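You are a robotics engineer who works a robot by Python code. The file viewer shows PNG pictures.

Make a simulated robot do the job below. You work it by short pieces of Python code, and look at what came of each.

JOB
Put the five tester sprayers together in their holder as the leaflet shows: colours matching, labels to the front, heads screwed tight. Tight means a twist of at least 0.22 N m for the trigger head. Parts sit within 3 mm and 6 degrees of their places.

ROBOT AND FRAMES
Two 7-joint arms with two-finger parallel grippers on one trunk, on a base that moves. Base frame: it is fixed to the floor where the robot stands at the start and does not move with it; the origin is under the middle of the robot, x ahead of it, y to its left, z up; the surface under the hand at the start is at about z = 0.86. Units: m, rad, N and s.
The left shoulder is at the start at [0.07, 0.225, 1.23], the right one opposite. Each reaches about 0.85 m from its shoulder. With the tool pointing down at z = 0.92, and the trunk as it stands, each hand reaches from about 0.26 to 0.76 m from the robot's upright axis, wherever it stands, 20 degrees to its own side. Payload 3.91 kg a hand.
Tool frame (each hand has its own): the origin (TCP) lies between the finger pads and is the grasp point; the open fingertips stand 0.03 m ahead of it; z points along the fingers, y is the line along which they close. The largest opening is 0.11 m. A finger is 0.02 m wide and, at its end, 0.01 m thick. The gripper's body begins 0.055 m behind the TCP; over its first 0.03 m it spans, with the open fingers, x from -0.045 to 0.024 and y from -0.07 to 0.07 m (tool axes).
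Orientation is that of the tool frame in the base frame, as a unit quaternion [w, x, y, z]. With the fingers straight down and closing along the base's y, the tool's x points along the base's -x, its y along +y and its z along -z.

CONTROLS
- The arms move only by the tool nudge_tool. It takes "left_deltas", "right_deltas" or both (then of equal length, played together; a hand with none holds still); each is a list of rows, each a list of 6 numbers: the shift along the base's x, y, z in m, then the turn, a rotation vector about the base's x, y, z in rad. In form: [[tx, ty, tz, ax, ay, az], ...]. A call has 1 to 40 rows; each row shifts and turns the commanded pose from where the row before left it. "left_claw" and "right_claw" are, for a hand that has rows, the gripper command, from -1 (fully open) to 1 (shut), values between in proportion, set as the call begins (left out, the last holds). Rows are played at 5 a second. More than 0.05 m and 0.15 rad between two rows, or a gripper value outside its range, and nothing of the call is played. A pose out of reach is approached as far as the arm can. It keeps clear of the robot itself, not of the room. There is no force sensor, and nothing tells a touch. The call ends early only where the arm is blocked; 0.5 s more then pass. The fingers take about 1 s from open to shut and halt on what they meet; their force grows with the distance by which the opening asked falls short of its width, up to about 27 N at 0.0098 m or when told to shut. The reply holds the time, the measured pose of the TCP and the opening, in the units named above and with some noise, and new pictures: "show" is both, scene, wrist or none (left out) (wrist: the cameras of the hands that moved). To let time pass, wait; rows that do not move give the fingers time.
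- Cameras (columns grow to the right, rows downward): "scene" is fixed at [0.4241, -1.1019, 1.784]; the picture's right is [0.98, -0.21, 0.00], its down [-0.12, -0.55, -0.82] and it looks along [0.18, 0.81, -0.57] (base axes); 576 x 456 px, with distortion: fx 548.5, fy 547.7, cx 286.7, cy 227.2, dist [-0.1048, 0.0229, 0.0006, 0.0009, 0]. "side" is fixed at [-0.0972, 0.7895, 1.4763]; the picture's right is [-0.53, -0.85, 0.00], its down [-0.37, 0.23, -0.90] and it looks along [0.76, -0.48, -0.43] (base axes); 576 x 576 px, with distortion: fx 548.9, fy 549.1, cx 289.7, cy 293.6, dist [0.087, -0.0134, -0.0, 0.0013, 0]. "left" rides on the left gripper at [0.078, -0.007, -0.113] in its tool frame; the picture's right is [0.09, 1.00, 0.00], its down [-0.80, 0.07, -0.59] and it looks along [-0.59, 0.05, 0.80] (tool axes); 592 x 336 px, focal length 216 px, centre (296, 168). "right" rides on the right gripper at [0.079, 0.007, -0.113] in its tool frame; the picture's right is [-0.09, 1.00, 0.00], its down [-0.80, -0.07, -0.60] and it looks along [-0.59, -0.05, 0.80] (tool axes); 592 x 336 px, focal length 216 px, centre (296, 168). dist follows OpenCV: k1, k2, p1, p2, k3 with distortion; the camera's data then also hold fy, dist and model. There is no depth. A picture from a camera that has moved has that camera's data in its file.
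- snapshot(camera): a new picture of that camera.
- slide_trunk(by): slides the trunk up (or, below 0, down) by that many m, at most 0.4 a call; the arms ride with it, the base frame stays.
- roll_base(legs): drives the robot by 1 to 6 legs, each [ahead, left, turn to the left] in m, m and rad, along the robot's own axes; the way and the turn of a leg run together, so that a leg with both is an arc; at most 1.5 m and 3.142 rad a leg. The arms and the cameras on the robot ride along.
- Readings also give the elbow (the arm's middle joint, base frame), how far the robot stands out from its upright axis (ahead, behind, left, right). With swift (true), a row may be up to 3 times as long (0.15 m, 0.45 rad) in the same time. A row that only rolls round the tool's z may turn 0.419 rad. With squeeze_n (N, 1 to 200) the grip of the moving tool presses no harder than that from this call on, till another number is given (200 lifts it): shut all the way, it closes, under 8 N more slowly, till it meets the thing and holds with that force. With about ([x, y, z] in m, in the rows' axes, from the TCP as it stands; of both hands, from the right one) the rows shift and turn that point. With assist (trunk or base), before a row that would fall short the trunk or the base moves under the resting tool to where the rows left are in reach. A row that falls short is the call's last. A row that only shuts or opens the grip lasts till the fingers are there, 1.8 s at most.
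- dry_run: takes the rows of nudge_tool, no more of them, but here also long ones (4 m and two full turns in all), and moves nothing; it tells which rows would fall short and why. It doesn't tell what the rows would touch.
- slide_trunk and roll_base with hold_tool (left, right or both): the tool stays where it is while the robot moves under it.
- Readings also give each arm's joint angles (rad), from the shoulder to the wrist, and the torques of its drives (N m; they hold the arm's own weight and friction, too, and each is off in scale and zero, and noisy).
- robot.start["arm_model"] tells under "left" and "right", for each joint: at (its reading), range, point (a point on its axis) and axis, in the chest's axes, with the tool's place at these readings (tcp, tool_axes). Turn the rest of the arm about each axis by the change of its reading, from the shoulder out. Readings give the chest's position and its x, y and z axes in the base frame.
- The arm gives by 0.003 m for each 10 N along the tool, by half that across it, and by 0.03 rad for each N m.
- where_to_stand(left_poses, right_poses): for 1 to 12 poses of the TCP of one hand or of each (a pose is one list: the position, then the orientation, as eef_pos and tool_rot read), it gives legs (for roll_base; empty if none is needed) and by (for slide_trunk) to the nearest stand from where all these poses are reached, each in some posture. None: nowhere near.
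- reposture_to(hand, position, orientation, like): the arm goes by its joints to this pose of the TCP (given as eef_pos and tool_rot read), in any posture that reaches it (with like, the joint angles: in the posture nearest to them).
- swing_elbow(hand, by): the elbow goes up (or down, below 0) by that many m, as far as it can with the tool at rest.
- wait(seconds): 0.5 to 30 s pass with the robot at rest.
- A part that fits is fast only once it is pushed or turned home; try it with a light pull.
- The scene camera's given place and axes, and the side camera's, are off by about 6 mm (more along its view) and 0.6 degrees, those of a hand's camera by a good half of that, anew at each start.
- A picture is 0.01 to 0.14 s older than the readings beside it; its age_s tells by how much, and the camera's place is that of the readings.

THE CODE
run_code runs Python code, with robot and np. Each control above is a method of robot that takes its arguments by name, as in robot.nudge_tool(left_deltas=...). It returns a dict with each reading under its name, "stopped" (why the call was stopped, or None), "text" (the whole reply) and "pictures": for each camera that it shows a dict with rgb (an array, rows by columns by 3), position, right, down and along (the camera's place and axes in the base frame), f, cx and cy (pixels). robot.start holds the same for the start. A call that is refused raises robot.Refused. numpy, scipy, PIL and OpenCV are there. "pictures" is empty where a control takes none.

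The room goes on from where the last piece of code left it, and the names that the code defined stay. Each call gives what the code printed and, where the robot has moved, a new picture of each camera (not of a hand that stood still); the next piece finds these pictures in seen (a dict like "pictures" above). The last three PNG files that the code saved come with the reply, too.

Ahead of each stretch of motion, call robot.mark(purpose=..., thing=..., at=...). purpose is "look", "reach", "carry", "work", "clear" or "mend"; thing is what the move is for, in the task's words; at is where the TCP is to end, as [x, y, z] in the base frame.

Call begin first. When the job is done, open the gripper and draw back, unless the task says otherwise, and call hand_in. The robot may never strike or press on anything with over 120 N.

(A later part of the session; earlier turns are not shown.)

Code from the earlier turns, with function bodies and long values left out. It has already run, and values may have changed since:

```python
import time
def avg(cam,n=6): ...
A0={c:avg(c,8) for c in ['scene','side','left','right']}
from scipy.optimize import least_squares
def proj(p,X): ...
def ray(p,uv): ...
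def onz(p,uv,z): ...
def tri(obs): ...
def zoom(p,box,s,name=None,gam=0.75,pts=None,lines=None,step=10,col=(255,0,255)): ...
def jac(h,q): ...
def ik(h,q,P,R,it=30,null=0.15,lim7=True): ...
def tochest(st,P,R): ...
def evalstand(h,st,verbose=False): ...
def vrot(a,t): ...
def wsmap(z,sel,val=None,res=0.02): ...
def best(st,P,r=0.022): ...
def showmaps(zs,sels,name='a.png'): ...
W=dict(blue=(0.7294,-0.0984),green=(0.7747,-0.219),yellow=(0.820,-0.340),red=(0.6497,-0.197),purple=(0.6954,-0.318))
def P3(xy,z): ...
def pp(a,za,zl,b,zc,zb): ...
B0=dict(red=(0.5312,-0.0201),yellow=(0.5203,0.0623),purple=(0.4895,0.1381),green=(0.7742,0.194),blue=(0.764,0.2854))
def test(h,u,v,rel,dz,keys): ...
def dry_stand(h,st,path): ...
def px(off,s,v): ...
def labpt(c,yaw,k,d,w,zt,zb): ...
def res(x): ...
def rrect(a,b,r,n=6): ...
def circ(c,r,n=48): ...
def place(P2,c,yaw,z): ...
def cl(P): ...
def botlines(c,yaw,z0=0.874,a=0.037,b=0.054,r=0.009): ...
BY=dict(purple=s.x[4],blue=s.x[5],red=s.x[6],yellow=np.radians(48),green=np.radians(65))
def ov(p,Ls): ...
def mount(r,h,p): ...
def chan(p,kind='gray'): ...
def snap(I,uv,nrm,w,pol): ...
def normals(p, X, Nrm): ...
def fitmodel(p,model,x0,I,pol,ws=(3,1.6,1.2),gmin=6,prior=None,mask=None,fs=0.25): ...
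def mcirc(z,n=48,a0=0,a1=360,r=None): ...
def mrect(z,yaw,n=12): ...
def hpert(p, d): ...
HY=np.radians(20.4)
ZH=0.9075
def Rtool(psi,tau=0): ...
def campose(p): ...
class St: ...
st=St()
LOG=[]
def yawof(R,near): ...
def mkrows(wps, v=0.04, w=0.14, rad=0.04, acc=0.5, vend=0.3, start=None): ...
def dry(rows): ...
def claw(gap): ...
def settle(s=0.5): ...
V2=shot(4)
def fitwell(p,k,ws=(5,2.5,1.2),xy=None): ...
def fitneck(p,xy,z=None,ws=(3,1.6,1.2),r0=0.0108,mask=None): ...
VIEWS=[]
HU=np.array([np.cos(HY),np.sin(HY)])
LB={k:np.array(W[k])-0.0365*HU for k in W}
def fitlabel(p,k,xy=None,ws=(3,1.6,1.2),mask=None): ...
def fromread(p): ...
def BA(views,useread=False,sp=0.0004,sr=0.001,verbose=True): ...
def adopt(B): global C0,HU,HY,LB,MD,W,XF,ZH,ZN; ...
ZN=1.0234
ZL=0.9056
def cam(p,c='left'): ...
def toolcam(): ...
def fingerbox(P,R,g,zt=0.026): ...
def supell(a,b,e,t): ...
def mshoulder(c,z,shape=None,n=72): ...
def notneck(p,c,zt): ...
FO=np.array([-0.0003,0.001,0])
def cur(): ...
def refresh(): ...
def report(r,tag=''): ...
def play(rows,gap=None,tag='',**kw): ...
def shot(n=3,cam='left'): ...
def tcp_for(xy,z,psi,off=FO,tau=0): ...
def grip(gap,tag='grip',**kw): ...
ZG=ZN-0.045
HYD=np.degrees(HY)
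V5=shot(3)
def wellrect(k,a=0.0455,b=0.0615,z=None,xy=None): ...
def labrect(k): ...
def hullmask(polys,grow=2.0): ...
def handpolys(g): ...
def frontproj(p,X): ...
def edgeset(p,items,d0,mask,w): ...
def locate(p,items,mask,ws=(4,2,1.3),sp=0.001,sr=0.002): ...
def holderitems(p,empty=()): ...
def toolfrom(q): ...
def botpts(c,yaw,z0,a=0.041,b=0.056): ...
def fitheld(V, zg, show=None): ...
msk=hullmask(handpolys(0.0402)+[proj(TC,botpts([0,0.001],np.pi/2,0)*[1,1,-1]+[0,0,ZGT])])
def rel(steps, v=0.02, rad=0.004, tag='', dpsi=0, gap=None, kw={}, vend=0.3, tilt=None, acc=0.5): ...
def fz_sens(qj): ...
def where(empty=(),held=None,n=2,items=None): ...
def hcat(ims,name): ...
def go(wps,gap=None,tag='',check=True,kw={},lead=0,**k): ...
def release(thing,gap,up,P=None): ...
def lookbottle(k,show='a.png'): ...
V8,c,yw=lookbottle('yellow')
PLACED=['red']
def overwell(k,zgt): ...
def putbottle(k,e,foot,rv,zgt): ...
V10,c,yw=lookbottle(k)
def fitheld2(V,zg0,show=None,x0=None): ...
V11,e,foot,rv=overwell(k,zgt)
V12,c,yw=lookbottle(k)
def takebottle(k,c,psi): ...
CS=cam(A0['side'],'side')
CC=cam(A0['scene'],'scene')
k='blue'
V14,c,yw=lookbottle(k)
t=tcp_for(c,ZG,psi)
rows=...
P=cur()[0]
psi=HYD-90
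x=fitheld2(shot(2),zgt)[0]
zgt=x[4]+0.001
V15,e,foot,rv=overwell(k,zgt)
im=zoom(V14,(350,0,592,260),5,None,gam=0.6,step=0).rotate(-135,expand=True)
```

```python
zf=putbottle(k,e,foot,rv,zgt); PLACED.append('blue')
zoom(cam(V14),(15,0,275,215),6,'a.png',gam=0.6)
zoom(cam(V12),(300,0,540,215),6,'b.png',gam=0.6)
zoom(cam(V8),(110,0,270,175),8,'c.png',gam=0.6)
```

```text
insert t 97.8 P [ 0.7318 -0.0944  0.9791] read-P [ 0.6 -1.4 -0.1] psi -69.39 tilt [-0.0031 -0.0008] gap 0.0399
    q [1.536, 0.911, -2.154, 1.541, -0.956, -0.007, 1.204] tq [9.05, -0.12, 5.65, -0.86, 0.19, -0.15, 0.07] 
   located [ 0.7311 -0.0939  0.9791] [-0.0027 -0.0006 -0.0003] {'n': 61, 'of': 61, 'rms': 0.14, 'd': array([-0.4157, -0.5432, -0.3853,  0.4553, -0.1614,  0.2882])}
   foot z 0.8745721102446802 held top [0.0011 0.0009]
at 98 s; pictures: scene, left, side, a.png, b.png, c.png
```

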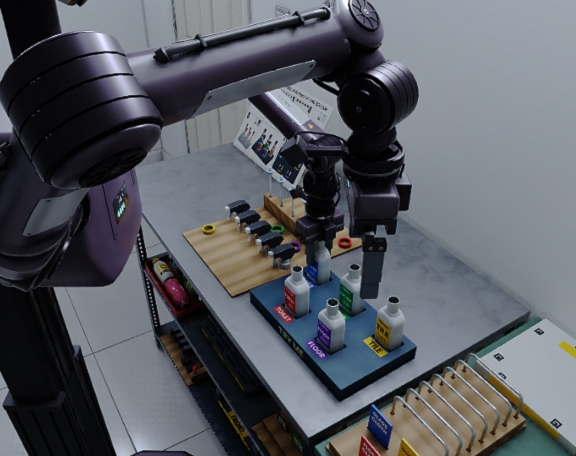

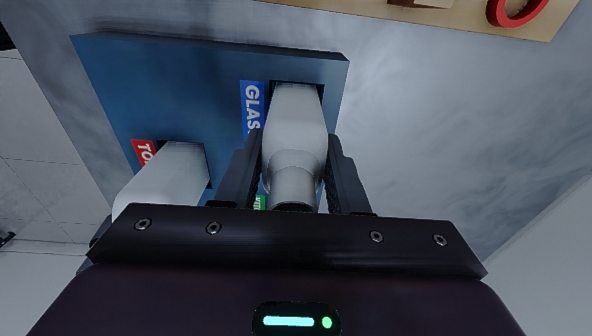

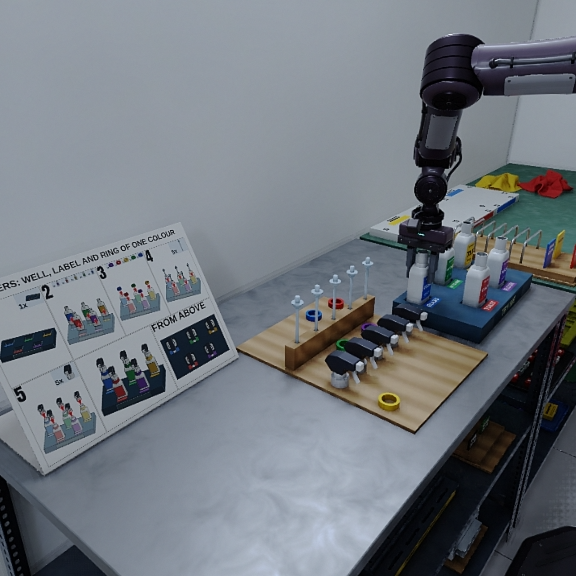

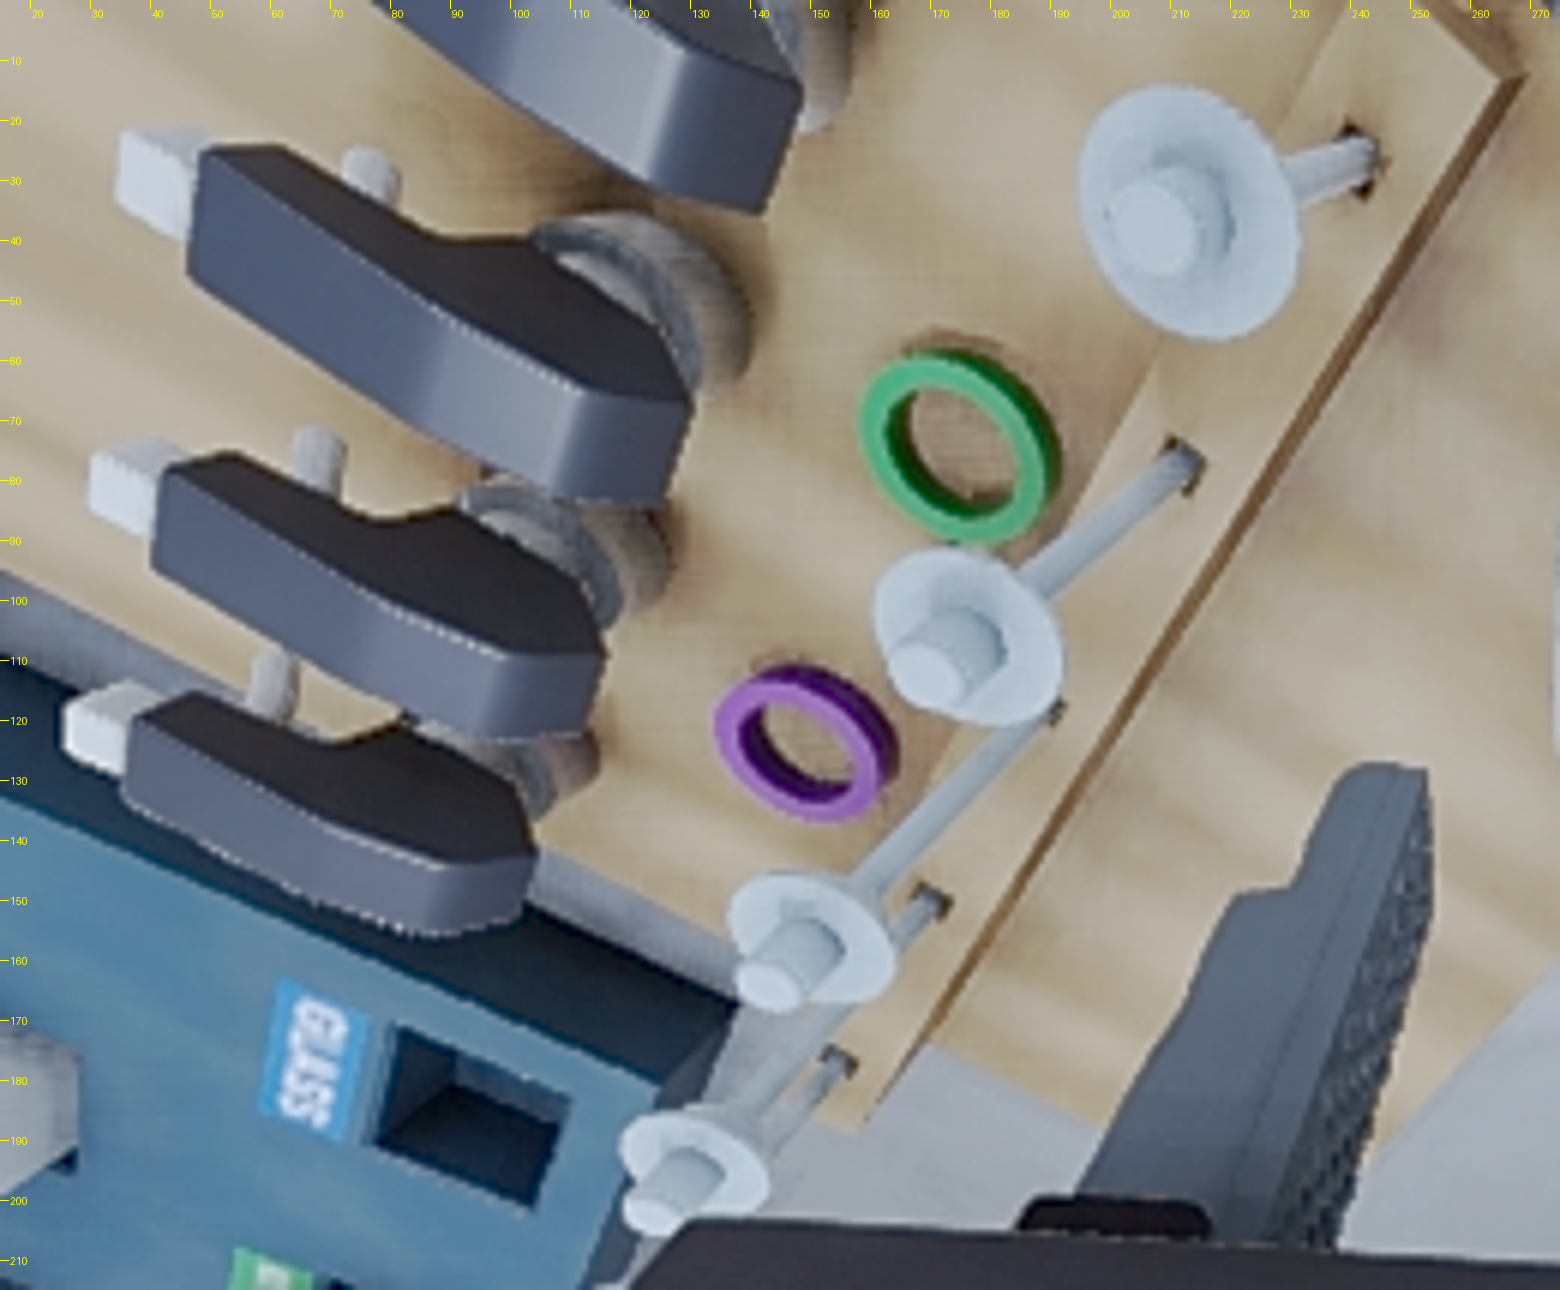

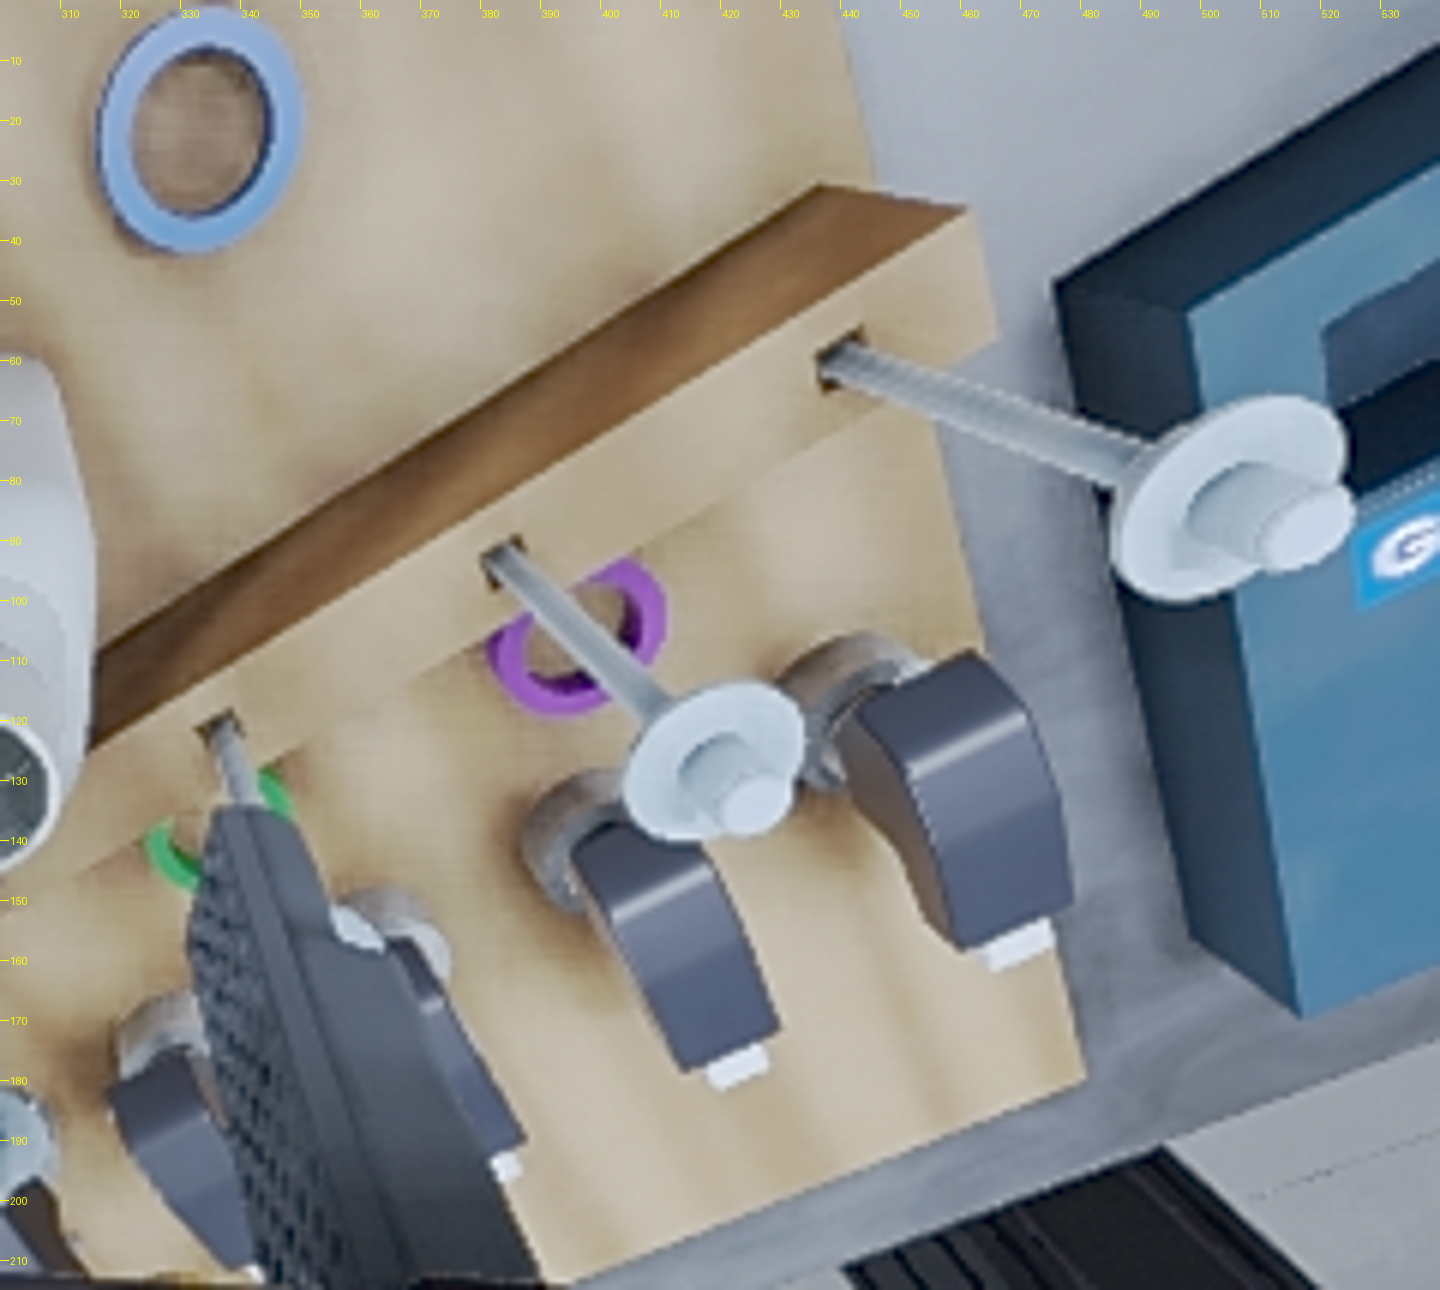

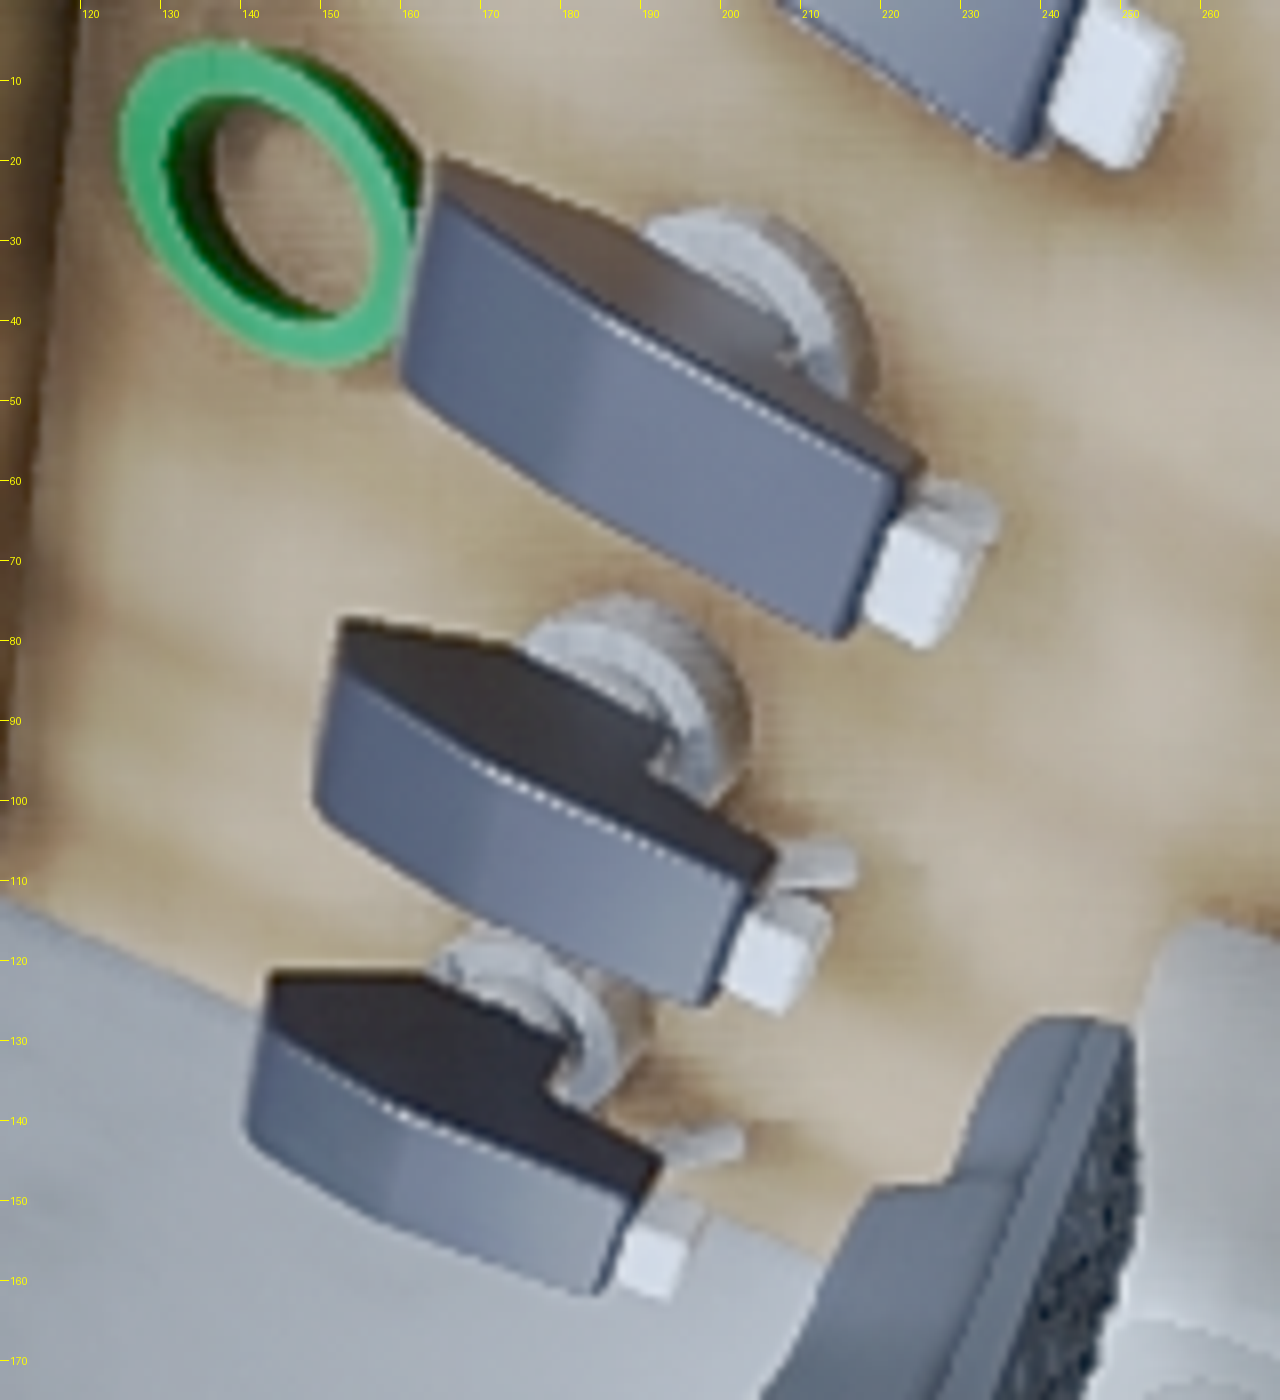

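```python
ZR=0.8844; ZFL=np.mean([XF['fl%d'%i][2] for i in range(1,6)]); print(ZFL)
RCH=dict(red=(1,-1,0),purple=(0.2,-1,0.8),green=(-0.7,1,-0.3),yellow=(0.5,0.5,-1),blue=(-1,0,1))
def fitring(p,k,xy,z=None,ws=(3,1.6,1.2),mask=None,h=0.012,ro=0.0185,ri=0.0135,show=None):
    # top face of the ring: the edges where it borders on the ground (far outer edge, near inner edge) and on its own walls
    z=ZR if z is None else z; I=np.asarray(p['rgbf']); t=np.linspace(0,2*np.pi,60,endpoint=False); o=np.c_[np.cos(t),np.sin(t),0*t]; tg=np.c_[-np.sin(t),np.cos(t),0*t]
    m=lambda x:(np.vstack([np.array([x[0],x[1],z])+x[2]*o,np.array([x[0],x[1],z])+x[3]*o]),(np.vstack([tg,tg]),np.vstack([o,o])))
    return fitmodel(p,m,[*xy,ro,ri],I,0,ws=ws,gmin=8,prior=[1,1,0.001,0.001],mask=mask)
def fitflange(p,xy,z=None,ws=(3,1.6,1.2),mask=None):
    return fitmodel(p,mcirc(ZFL if z is None else z),[*xy,0.0125],np.asarray(p['rgbf']),0,ws=ws,gmin=6,prior=[1,1,0.001],mask=mask)
RP={k:XF['ring_'+k][:2] for k in('red','blue','green','yellow')}; RP['purple']=onz(cam(V14),px((15,0),6,(801,750)),ZR)[:2]
TP={i:XF['fl%d'%i][:2] for i in range(1,6)}
NEW=[]
for V_,nm,rings,fls,neck,extra in ((V8,'V8',['green'],[],['yellow','purple'],{}),(V10,'V10',['yellow'],[],['purple'],{}),
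   (V12,'V12',['blue','purple'],[2,4,5],['green'],{'ho5':px((300,0),6,(842,360)),'ho4':px((300,0),6,(503,563)),'ho3':px((300,0),6,(220,728)),'blk_BR':px((300,0),6,(970,207)),'blk_FR':px((300,0),6,(998,338)),'hold_BL':px((300,0),6,(1187,313)),'hold_FL':px((300,0),6,(1303,1018)),'tray_FR':px((300,0),6,(1085,1078))}),
   (V14,'V14',['green','purple'],[1,2,3,4],['blue'],{'ho1':px((15,0),6,(1355,160)),'ho2':px((15,0),6,(1182,465)),'ho4':px((15,0),6,(932,902)),'ho5':px((15,0),6,(837,1062)),'blk_BL':px((15,0),6,(1500,75)),'hold_BL':px((15,0),6,(660,1087)),'tray_BL':px((220,30),7,(915,350))})):
    p=cam(V_); o={k:(v,0.35) for k,v in extra.items()}; mk=hullmask(handpolys(0.057))
    for k in rings:
        x,info=fitring(p,k,RP[k],mask=mk); info.pop('pts'); print(nm,k,x,info); o['ring_'+k]=(proj(p,[x[0],x[1],ZR]),0.2)
    for i in fls:
        x,info=fitflange(p,TP[i],mask=mk); info.pop('pts'); print(nm,i,x,info); o['fl%d'%i]=(proj(p,[x[0],x[1],ZFL]),0.2)
    for k in neck:
        x,info=fitneck(p,B0[k],ws=(4,2,1.2)); info.pop('pts'); o['neck_'+k]=(proj(p,[x[0],x[1],ZN]),0.15)
    if nm in('V12','V14'):
        x,info=fitlabel(p,'blue'); info.pop('pts'); print(nm,'lab',x,info); o['lab_blue']=(proj(p,[x[0],x[1],ZH]),0.15)
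    if nm=='V10':
        o['tray_FL']=(np.array((220.7,100.5)),0.7)
    NEW.append(('left',V_,o))
# views at the wells: use the located cameras to stand for the plates they saw
for V_,ks,emp in ((V5,['red','blue','green'],list(W)),(V11,['purple','green','yellow'],['purple','green']),(V15,['blue','red'],['blue'])):
    q=locate(cam(V_),holderitems(V_,emp),msk)[0]; NEW.append(('left',V_,{'lab_'+k:(proj(q,[*LB[k],ZL]),0.2) for k in ks}))
x,info=fitlabel(cam(V2),'blue'); VIEWS[5][2]['lab_blue']=(proj(cam(V2),[x[0],x[1],ZH]),0.12)
VIEWS2=VIEWS+NEW
t=time.time(); Bc=BA(VIEWS2,sp=0.0008,sr=0.002); print(time.time()-t)
for k in Bc['X']:
    if k[:2] in('fl','la','ri','ne','bl','ho','we'): print(k,Bc['X'][k],(Bc['X'][k]-XF[k])*1000 if k in XF else '')
```

```text
1.0123246401475274
V8 green [0.6815 0.1582 0.0193 0.0136] {'n': 117, 'of': 120, 'rms': 0.24}
V10 yellow [0.4871 0.2062 0.0192 0.0135] {'n': 120, 'of': 120, 'rms': 0.15}
V12 blue [0.8282 0.1371 0.0191 0.0135] {'n': 115, 'of': 120, 'rms': 0.15}
V12 purple [0.7067 0.0687 0.0189 0.0134] {'n': 97, 'of': 120, 'rms': 0.23}
V12 2 [0.706  0.2159 0.0121] {'n': 41, 'of': 48, 'rms': 0.22}
V12 4 [0.7467 0.0971 0.0121] {'n': 45, 'of': 48, 'rms': 0.2}
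V12 5 [0.7669 0.0376 0.0122] {'n': 41, 'of': 48, 'rms': 0.24}
V12 lab [ 0.6967 -0.1083  0.0212  0.0582] {'n': 48, 'of': 48, 'rms': 0.15}
V14 green [0.6814 0.1582 0.0164 0.0164] {'n': 86, 'of': 120, 'rms': 0.27}
V14 purple [0.7068 0.0682 0.0167 0.0167] {'n': 95, 'of': 120, 'rms': 0.29}
V14 1 [0.6863 0.2742 0.0121] {'n': 46, 'of': 48, 'rms': 0.21}
V14 2 [0.7065 0.2141 0.0121] {'n': 42, 'of': 48, 'rms': 0.25}
V14 3 [0.7266 0.1542 0.0121] {'n': 44, 'of': 48, 'rms': 0.17}
V14 4 [0.7468 0.0939 0.0123] {'n': 33, 'of': 48, 'rms': 0.26}
V14 lab [ 0.6967 -0.1143  0.0208  0.0624] {'n': 48, 'of': 48, 'rms': 0.2}
chi2 154.7 dof 295
left mount [ 0.0025 -0.0005  0.0016 -0.0042 -0.0023  0.0024] sd [0.0003 0.0011 0.0014 0.001  0.0011 0.0012]
in tool [-0.0003  0.0025  0.0015]
0 scene 36 rms 0.18 
1 side 37 rms 0.24 
2 left 27 rms 0.23 [-0.1299  0.2502 -0.2622 -0.7117 -2.0023  0.4664]
3 right 24 rms 0.14 
4 left 15 rms 0.17 [ 0.4212  0.0971 -0.1375 -1.237   0.8613 -0.2324]
5 left 14 rms 0.18 [-0.0634  0.2897  0.4804 -2.3499 -1.0449  1.1211]
6 left 3 rms 0.03 [ 0.3552  0.4725  0.1023 -0.3207 -0.0595 -1.0817]
7 left 3 rms 0.33 [-0.1144 -0.2635  0.284   0.1829  0.5308  0.7964]
8 left 15 rms 0.18 [ 0.3907  0.3622 -0.5199  0.2867  0.7455  0.7194]
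9 left 15 rms 0.18 [-0.088   0.0785  0.6344  1.3177  1.7531 -1.2419]
10 left 3 rms 0.06 [-0.5138 -0.6325  0.0876  0.6366 -1.3184  0.6403]
11 left 3 rms 0.01 [-0.1716 -0.1972 -0.1616  0.2844 -0.0699 -0.3806]
12 left 2 rms 0.05 [ 0.1213 -0.4981 -0.3755  0.7654 -0.0292 -0.1535]
11.501882076263428
blk_BL [0.6889 0.3014 0.9239] [-0.4546  0.5053 -0.1166]
blk_BR [0.7862 0.0174 0.922 ] [-0.229   0.8376 -0.9117]
blk_FL [0.6683 0.2933 0.9225] [-0.6641 -0.1374  0.1317]
blk_FR [0.7635 0.01   0.9231] [-0.5071  0.1119  0.1181]
fl1 [0.6863 0.2745 1.0125] [-0.7677 -0.1412  0.1519]
fl2 [0.7065 0.215  1.0126] [-0.5134 -0.1039  0.2251]
fl3 [0.7268 0.1556 1.0125] [-0.8414  0.1287  0.1323]
fl4 [0.7471 0.0961 1.0124] [-0.888   0.314   0.0861]
fl5 [0.7674 0.0366 1.0125] [-0.7403  0.0873  0.1691]
ho1 [0.6858 0.2744 0.9236] [-0.7617 -0.5216  0.2329]
ho2 [0.7062 0.2152 0.9236] [-0.6164 -0.0822  0.2016]
ho3 [0.7274 0.1557 0.9236] [-0.0099 -0.0742  0.1401]
ho4 [0.7471 0.0963 0.9236] [-0.7905  0.1866  0.2081]
ho5 [0.7676 0.0366 0.9237] [-1.027  -0.1742  0.2556]
hold_BL [ 0.752  -0.0355  0.9049] [-0.5598  0.5117  0.1025]
hold_BR [ 0.8781 -0.3709  0.9043] [-0.2379  0.5908  0.1632]
hold_FL [ 0.5566 -0.1093  0.9044] [-0.143  -0.2049  0.8832]
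hold_FR [ 0.6833 -0.4451  0.905 ] [-0.0632  0.4602  0.3726]
holdb_FL [ 0.5564 -0.1095  0.8675] [-0.2379  0.0429  0.3903]
lab_blue [ 0.6979 -0.109   0.9059] 
lab_green [ 0.7437 -0.2305  0.906 ] [-0.3073  0.3564  0.3009]
lab_purple [ 0.6637 -0.3299  0.906 ] [-0.1442  0.3749  0.3235]
lab_red [ 0.618  -0.2087  0.9059] [-0.2421  0.1973  0.3231]
lab_yellow [ 0.7893 -0.3518  0.9059] [-0.224   0.4866  0.2862]
neck_blue [0.7669 0.2883 1.0237] [-0.8902 -0.2593  0.2112]
neck_green [0.7772 0.1971 1.0237] [-0.7975  0.132   0.2085]
neck_purple [0.4916 0.1407 1.0237] [-0.3056 -0.2756  0.2551]
neck_red [ 0.5333 -0.0173  1.0237] [-0.2046 -0.0039  0.2199]
neck_yellow [0.5226 0.0648 1.0236] [-0.2296 -0.1997  0.206 ]
ring_blue [0.8288 0.1364 0.884 ] [-0.8152 -0.5199 -0.3757]
ring_green [0.6814 0.1587 0.8839] [ 0.407   0.0629 -0.5505]
ring_purple [0.7072 0.068  0.8838] 
ring_red [0.8512 0.0568 0.8839] [-0.6063  0.454  -0.4504]
ring_yellow [0.4879 0.2063 0.884 ] [-0.3825  0.0317 -0.4458]
well_blue [ 0.7327 -0.0961  0.9051] [-0.4645  0.1947  0.27  ]
well_green [ 0.7785 -0.2171  0.9051] [-0.3654  0.3529  0.2671]
well_purple [ 0.6987 -0.3161  0.905 ] [-0.1619  0.3486  0.281 ]
well_red [ 0.6528 -0.1951  0.905 ] [-0.2544  0.2235  0.2841]
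well_yellow [ 0.8242 -0.3386  0.9051] [-0.2711  0.5033  0.266 ]
at 98 s; pictures: none, as the robot has not moved
```

```python
adopt(Bc); TC=toolcam(); ZN=1.0237; ZL=0.9059; ZR=0.8839; ZFL=1.0125; Z0=0.873; HYD=np.degrees(HY)
for k in W: LB[k]=XF['lab_'+k][:2]; W[k]=LB[k]+0.0370*HU
RP={k:XF['ring_'+k][:2] for k in W}; TP={i:XF['fl%d'%i][:2] for i in range(1,6)}
CV={'V8':Bc['cam'][6],'V10':Bc['cam'][7],'V12':Bc['cam'][8],'V14':Bc['cam'][9],'side':Bc['cam'][1],'scene':Bc['cam'][0],'L0':Bc['cam'][2],'R0':Bc['cam'][3],'V2':Bc['cam'][5]}
d=TP[1]-TP[5]; TY=np.arctan2(d[1],d[0])-np.pi/2; print('tray yaw',np.degrees(TY),HYD); TU=np.array([np.cos(TY),np.sin(TY)]); TV=np.array([-TU[1],TU[0]])
HO=[]
def ho(v,off,s,h,side,**kw):
    for k,p_ in kw.items(): HO.append((v,h,side,k,px(off,s,p_)))
ho('V14',(15,0),6,3,1,ft=(205,150),fb=(280,146),th=(445,238),cf=(535,235),tl=(692,398),tt=(583,398),ri=(445,318)); ho('V14',(15,0),6,3,-1,ft=(187,272),ri=(410,460),tt=(550,497),tl=(662,502))
ho('V14',(15,0),6,4,1,ft=(162,470),fb=(233,452),th=(385,522),cf=(457,505),cb=(570,585),tl=(606,655),tt=(503,658),ri=(385,612)); ho('V14',(15,0),6,4,-1,ft=(152,567),ri=(355,705),tt=(480,738),tl=(585,735))
ho('V14',(15,0),6,5,1,ft=(130,720),fb=(195,692),th=(335,745),cf=(402,722),cb=(512,785),tl=(537,855),tt=(440,867),ri=(325,828)); ho('V14',(15,0),6,5,-1,ft=(122,795),tt=(425,935),tl=(520,915))
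ho('V14',(15,0),6,2,1,tl=(803,88),tt=(680,55)); ho('V14',(15,0),6,2,-1,tl=(765,215),tt=(635,195))
ho('V8',(110,0),8,1,-1,tl=(272,972),cb=(425,970),cf=(573,1045),th=(546,1090),fb=(664,1163),ft=(632,1203),ri=(400,1112),tt=(268,1022)); ho('V8',(110,0),8,1,1,ft=(597,1293),ri=(375,1218),tt=(245,1135))
ho('V8',(110,0),8,2,-1,tl=(342,620),cb=(520,648),cf=(678,730),th=(648,770),fb=(779,858),ft=(742,893),ri=(492,772),tt=(336,668)); ho('V8',(110,0),8,2,1,ft=(703,1005),ri=(462,915),tt=(312,805))
ho('V8',(110,0),8,3,-1,tl=(442,157),fb=(925,462),ft=(893,487),ri=(608,322),tt=(437,200)); ho('V8',(110,0),8,3,1,ft=(840,638),ri=(550,490),tt=(400,383))
ho('V12',(300,0),6,5,1,tl=(858,705),tt=(912,772),ft=(962,947)); ho('V12',(300,0),6,5,-1,tl=(975,650),tt=(1027,718),ft=(1073,905))
ho('V12',(300,0),6,4,1,tt=(615,915),ft=(685,1070)); ho('V12',(300,0),6,4,-1,tt=(717,872),ft=(778,1027))
ho('side',(232,250),9,1,1,tl=(838,990),tt=(872,945),ft=(1105,1025),fb=(1100,1088),cf=(990,1122))
ho('L0',(130,0),7,1,-1,ft=(928,570),tt=(1003,775)); ho('L0',(130,0),7,1,1,ft=(1013,553),fb=(1017,532))
VK=['ft','fb','th','cf','cb','tl','tt','ri']
v0=np.array([(0.038,0.938),(0.038,0.922),(0.018,0.915),(0.012,0.902),(-0.012,0.902),(-0.03,0.925),(-0.025,0.94),(0,0.945)])
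def hv(x,h,side,k):
    c=x[17+3*(h-1):20+3*(h-1)]; f=-np.array([np.cos(c[2]),np.sin(c[2])]); l=np.array([-np.sin(c[2]),np.cos(c[2])]); s_,z=x[2*VK.index(k):2*VK.index(k)+2]
    return np.r_[c[:2]+f*s_+l*side*x[16]/2,z]
x0=np.r_[v0.ravel(),0.022,np.concatenate([np.r_[TP[i]-0.10*TU,TY] for i in range(1,6)])]
s=least_squares(lambda x:np.r_[np.concatenate([proj(CV[v],hv(x,h,sd,k))-p_ for v,h,sd,k,p_ in HO]),(x[6]+x[8])*1e4,(x[19::3]-x[19::3].mean())*50],x0,loss='soft_l1',x_scale=1e-3)
XH=s.x; print('rms',np.sqrt(np.mean(s.fun**2)),'w',XH[16]); print(dict(zip(VK,np.round(XH[:16].reshape(-1,2),4).tolist())))
HP={i:XH[17+3*(i-1):19+3*(i-1)] for i in range(1,6)}
tuv=lambda p:np.array([p[:2]@TU,p[:2]@TV])
for i in HP: print(i,HP[i],np.degrees(XH[19+3*(i-1)]),tuv(HP[i]),'tube',tuv(TP[i]))
for k in RP: print(k,tuv(RP[k]))
for k in('blk_FL','blk_BL','blk_FR','blk_BR'): print(k,tuv(XF[k]))
# gripper outline against the side camera now
P,R=cur(); sc=avg('side',4); ps=cam(sc,'side')
def boxl(P,R,x0,x1,y0,y1,z0,z1):
    c=np.array([[x,y,z] for x in(x0,x1) for y in(y0,y1) for z in(z0,z1)])@R.T+P
    return [c[[i,j]] for i in range(8) for j in range(i+1,8) if bin(i^j).count('1')==1]
GB=[(-0.024,0.024,-0.069,0.069,-0.072,-0.055),(-0.029,0.027,-0.069,0.069,-0.108,-0.072),(-0.046,-0.028,-0.022,0.022,-0.112,-0.072),(0.068,0.103,-0.022,0.008,-0.142,-0.104),(0.035,0.07,-0.012,-0.002,-0.134,-0.122)]
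def grl(P,R): return sum([boxl(P,R,*b) for b in GB],[])+[circ([0,0,z],0.04)@R.T+P for z in(-0.108,-0.135)]
P2,R2=toolfrom(CV['V2'])
a=zoom(ps,(385,150,475,270),9,None,lines=ov(ps,grl(P,R)),gam=0.5); a.save('a.png')
print([proj(ps,P2+R2@np.array(v)).round(1) for v in ((0.078,-0.007,-0.113),(0,0,-0.055),(0,0,-0.135))])
for nm,pp_ in dict(cam_low=(437.5,212.2),cam_top=(440,193.5),cam_out=(428,201),cam_in=(448,203),bracket_lo=(457,204),bracket_hi=(457,199),ring_l=(466,200),ring_r=(507,203),box_r=(510.5,222),box_lo=(507.5,239.5)).items():
    d=R2.T@ray(ps,pp_); o=R2.T@(ps['position']-P2); yy=-0.007 if nm[:3] in('cam','bra') else 0 if nm[:4]=='ring' else -0.02; print(nm,o+d*(yy-o[1])/d[1])
```

```text
tray yaw 18.823856952170306 20.63192851505211
rms 0.803432056163425 w 0.022399558784248527
{'ft': [0.0356, 0.9352], 'fb': [0.0357, 0.9216], 'th': [0.0141, 0.9171], 'cf': [0.0119, 0.901], 'cb': [-0.0119, 0.903], 'tl': [-0.0281, 0.9184], 'tt': [-0.02, 0.9356], 'ri': [0.0002, 0.9385]}
1 [0.5881 0.2407] 18.646332690359078 [0.6343 0.0381] tube [0.7381 0.0384]
2 [0.6082 0.1812] 18.675636737018007 [ 0.6341 -0.0247] tube [ 0.7381 -0.0245]
3 [0.6287 0.122 ] 18.277431794820327 [ 0.6345 -0.0874] tube [ 0.7382 -0.0872]
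4 [0.6491 0.0625] 18.608540048724496 [ 0.6346 -0.1503] tube [ 0.7381 -0.1501]
5 [0.6693 0.0035] 18.855700386476673 [ 0.6346 -0.2127] tube [ 0.7381 -0.213 ]
blue [ 0.8285 -0.1383]
green [ 0.6962 -0.0697]
yellow [0.5284 0.0379]
red [ 0.824  -0.2209]
purple [ 0.6913 -0.1638]
blk_FL [0.7272 0.062 ]
blk_BL [0.7493 0.063 ]
blk_FR [ 0.7259 -0.2369]
blk_BR [ 0.7498 -0.2373]
[array([439.8, 212.1]), array([478.8, 241.9]), array([485.9, 199.4])]
cam_low [ 0.0819 -0.007  -0.1127]
cam_top [ 0.0818 -0.007  -0.1469]
cam_out [ 0.1009 -0.007  -0.1331]
cam_in [ 0.0658 -0.007  -0.1298]
bracket_lo [ 0.05   -0.007  -0.1282]
bracket_hi [ 0.0513 -0.007  -0.1372]
ring_l [ 0.0339  0.     -0.1335]
ring_r [-0.0368  0.     -0.1287]
box_r [-0.0422 -0.02   -0.1004]
box_lo [-0.0427 -0.02   -0.0678]
at 98 s; pictures: a.png
```

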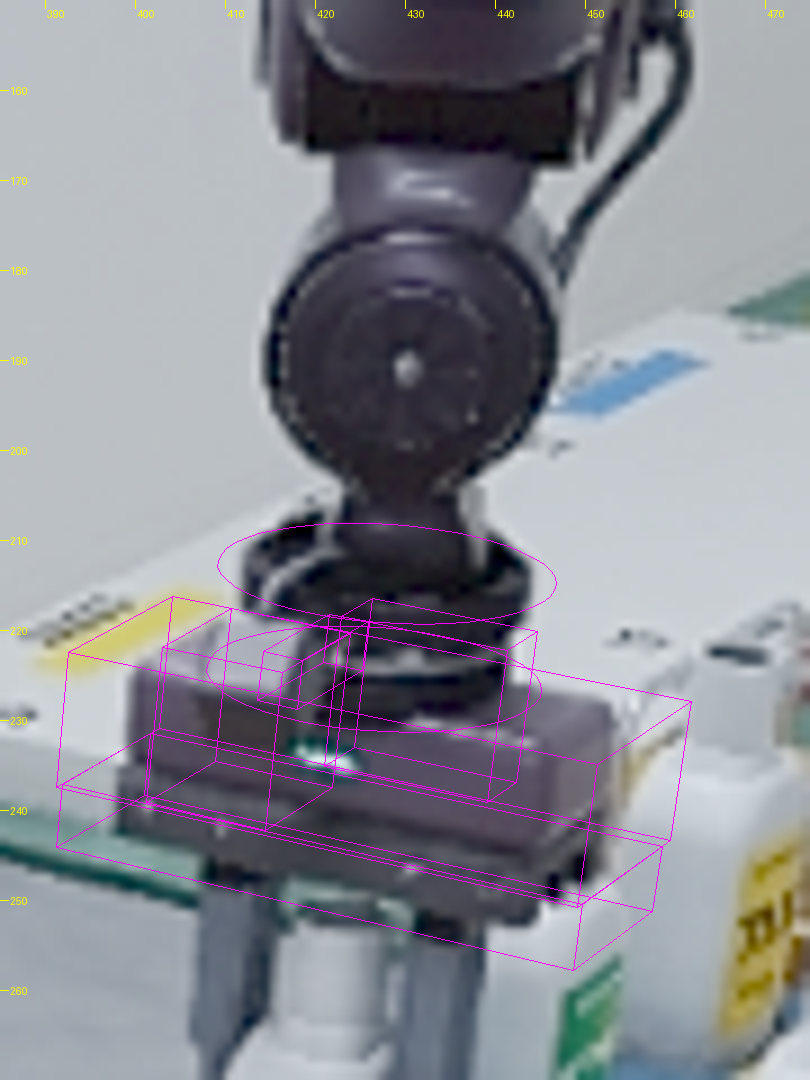

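```python
ZT=0.0235; RZ=ZT-0.0045   # fingertip length; ring's middle along the tool
P=cur()[0]
def ringtcp(xy,zc,psi,tau=0,back=0):
    rz=RZ-0.01*abs(np.sin(np.radians(tau)))
    return tcp_for(xy,zc,psi,FO+[0,0,rz+back],tau)
ZRC=0.8785
k='blue'; psi=-69.4; t=ringtcp(RP[k],ZRC,psi)
rows,Q=mkrows([(P[0],P[1],1.075,psi),(t[0],t[1],1.075,psi),t,(t[0],t[1],1.1,psi),ringtcp(W[k],1.07,psi),ringtcp(W[k],1.003,psi),ringtcp(W[k],1.05,psi),ringtcp(RP['red'],1.05,psi),ringtcp(RP['red'],ZRC,psi),ringtcp(RP['red'],1.06,psi)],rad=[0.02,0.04,0.001,0.03,0.02,0.001,0.02,0.03,0.001]); print(dry(rows))
```

```text
None
at 98 s; pictures: scene, side
```

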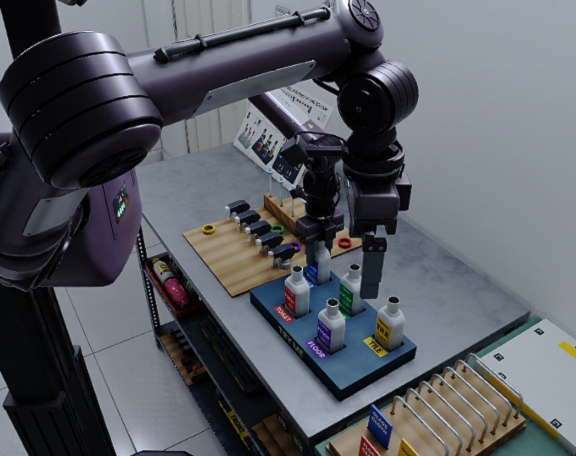

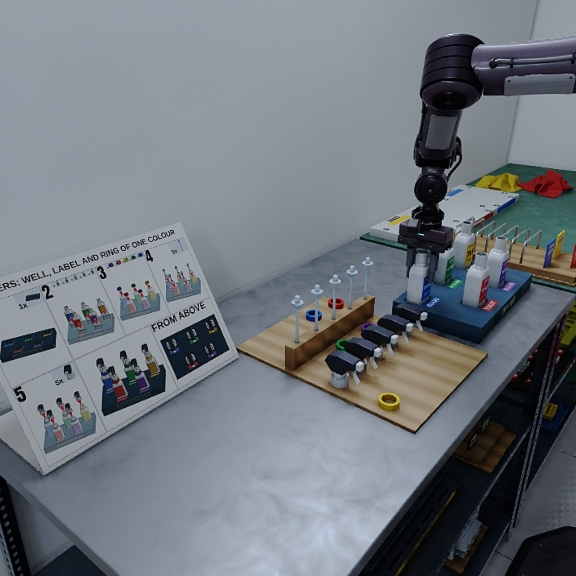

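```python
release('blue GLASS bottle',0.054,1.06)
robot.mark(purpose='reach',thing='blue ring',at=[float(x) for x in t[:3]])
go([(P[0],P[1],1.08,psi),(t[0],t[1],1.08,psi),(t[0],t[1],t[2]+0.025,psi)],rad=[0.03,0.05],tag='pre ring')
def lookring(k,n=3):
    V=shot(n); p=cam(V); x,info=fitring(p,k,RP[k],ws=(3,1.6,1.2),mask=hullmask(handpolys(st.r['left_finger_gap'])),ro=0.0192); pt=info.pop('pts')
    print(k,x,'vs map',(x[:2]-RP[k])*1000,info); zoom(p,(220,60,380,200),7,'a.png',pts=pt); return V,x
V16,x=lookring(k)
```

```text
open t 98.9 P [ 0.7311 -0.0945  0.976 ] read-P [ 0.4  0.2 -2. ] psi -69.50 tilt [-0.0026  0.0003] gap 0.0537
    q [1.531, 0.911, -2.155, 1.541, -0.951, -0.009, 1.204] tq [11.73, 0.16, 7.44, -0.62, -0.06, 0.12, 0.02] 
pre ring t 102.4 P [0.8303 0.1356 0.9192] read-P [ 1.4  1.7 -1. ] psi -69.54 tilt [-0.0011  0.0028] gap 0.0537
    q [1.108, 0.599, -2.405, 0.213, -0.653, 0.826, 0.792] tq [13.53, 4.96, 0.94, -4.98, -0.13, -0.11, -0.02] 
blue [0.8302 0.1351 0.0191 0.0137] vs map [ 1.3536 -1.2261] {'n': 119, 'of': 120, 'rms': 0.15}
at 102 s; pictures: scene, left, side, a.png
```

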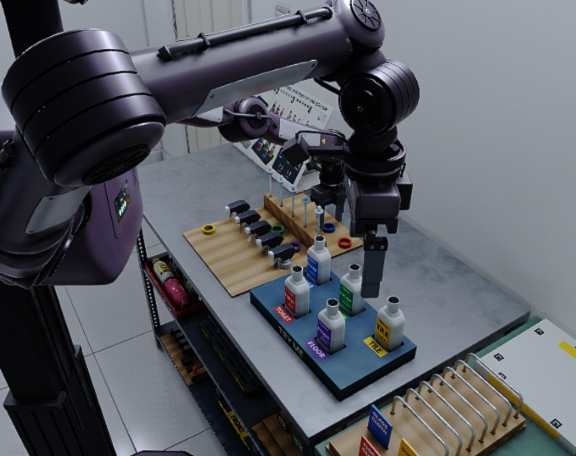

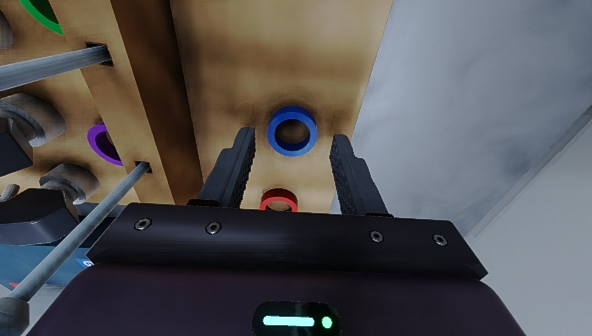

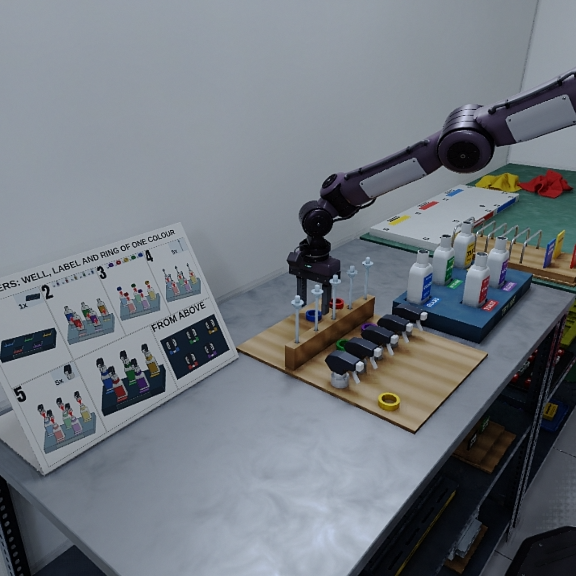

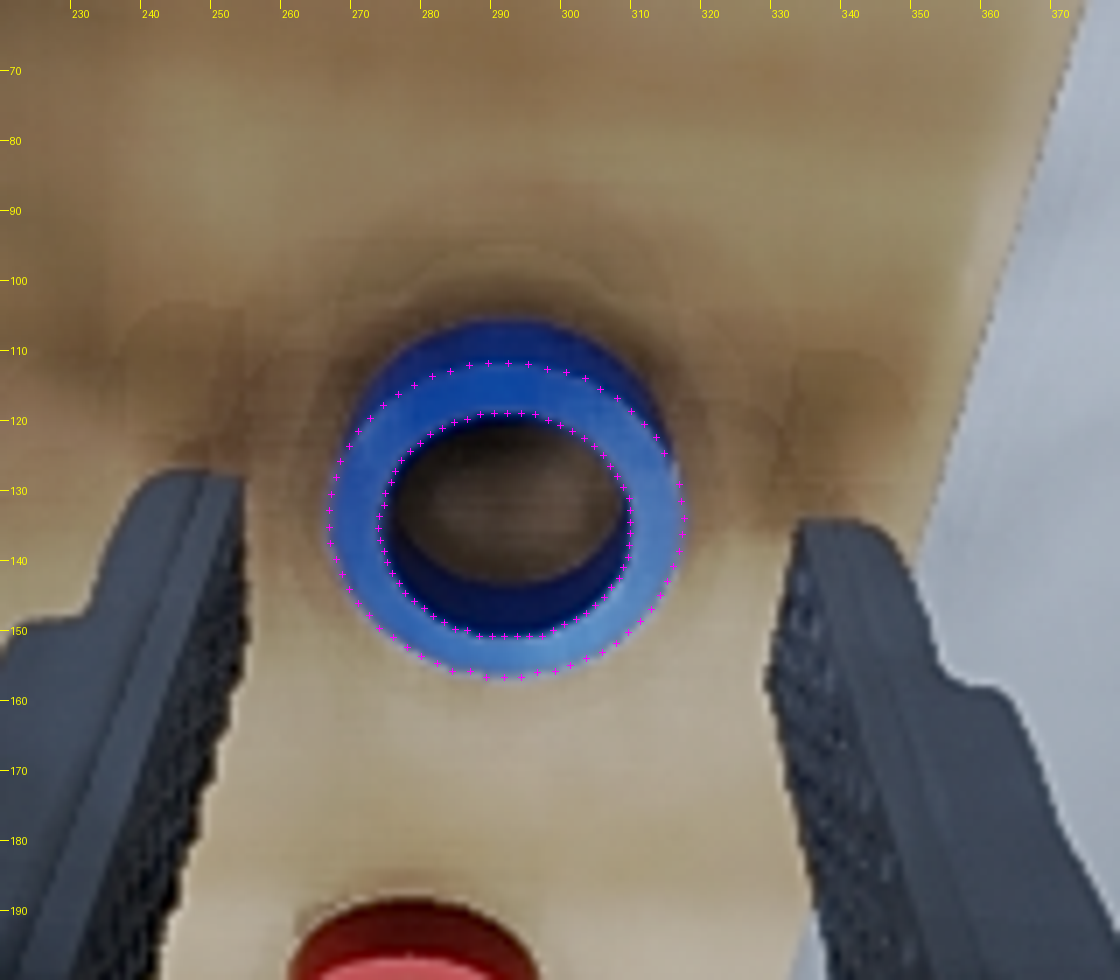

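```python
def mring(x,Rr,h=0.011,n=60):
    # ring with top centre x[:3]; Rr: its axes (z down). Top outer, top inner, and the visible halves of the lower edges
    t=np.linspace(0,2*np.pi,n,endpoint=False); o=np.c_[np.cos(t),np.sin(t),0*t]; tg=np.c_[-np.sin(t),np.cos(t),0*t]
    near=np.cos(t)>0.35; far=np.cos(t)<-0.35; side=np.abs(np.sin(t))<0.82
    Pq=np.vstack([RO*o[side],RI*o,RO*o[near]+[0,0,h],RI*o[far]+[0,0,h]]); O=np.vstack([o[side],o,o[near],o[far]]); T=np.vstack([tg[side],tg,tg[near],tg[far]])
    return Pq@Rr.T+x[:3],(T@Rr.T,O@Rr.T)
RO,RI=0.0191,0.01365
def ringheld(V,x0,Rr,show=None,sz=0.001):
    tc=dict(TC); tc['rgb']=V['rgb']
    x,info=fitmodel(TC,lambda x:mring(x,Rr,x[3]),[*x0,0.011],np.asarray(V['rgbf']),0,ws=(3,1.6,1.2),gmin=5,prior=[1,1,sz,0.001]); pt=info.pop('pts')
    if show: zoom(tc,(240,100,350,200),9,show,pts=pt,gam=0.6)
    print('   ring in hand',x,info); return x
def takering(k,c,psi,tau=0):
    t=ringtcp(c,ZRC+0.0005,psi,tau)
    go([t],tag='down',v=0.012)
    grip(0,squeeze_n=20)
    V=shot(3); Pa=np.mean([cur()[0],st.r['left_eef_pos'],LOG[-2][1],LOG[-2][0]['left_eef_pos']],0); Ra=Rtool(st.psi,tau)
    Rr=Ra.T@Rtool(st.psi); x0=Ra.T@(np.array([c[0],c[1],ZR])-Pa); print('   expected',x0)
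    return V,ringheld(V,x0,Rr,'a.png'),Rr
V17,xr,Rr=takering(k,x[:2],psi)
```

```text
down t 103.5 P [0.8283 0.1347 0.898 ] read-P [ 2.2 -0.  -0.5] psi -69.41 tilt [-0.0027  0.0006] gap 0.0537
    q [1.045, 0.581, -2.557, 0.185, -0.405, 0.895, 1.049] tq [11.99, 4.72, 0.59, -5.37, 0.01, -0.06, 0.04] 
grip t 105.6 P [0.8279 0.1354 0.8984] read-P [ 2.5 -0.5 -0.8] psi -69.40 tilt [ 0.0016 -0.0027] gap 0.0366
    q [1.056, 0.586, -2.529, 0.204, -0.442, 0.869, 1.011] tq [12.06, 4.04, 0.6, -4.19, -0.13, 0.51, 0.03] 
   expected [-0.0001  0.0009  0.014 ]
   ring in hand [-0.0003  0.001   0.0139  0.0118] {'n': 140, 'of': 144, 'rms': 0.2}
at 106 s; pictures: scene, left, side, a.png
```

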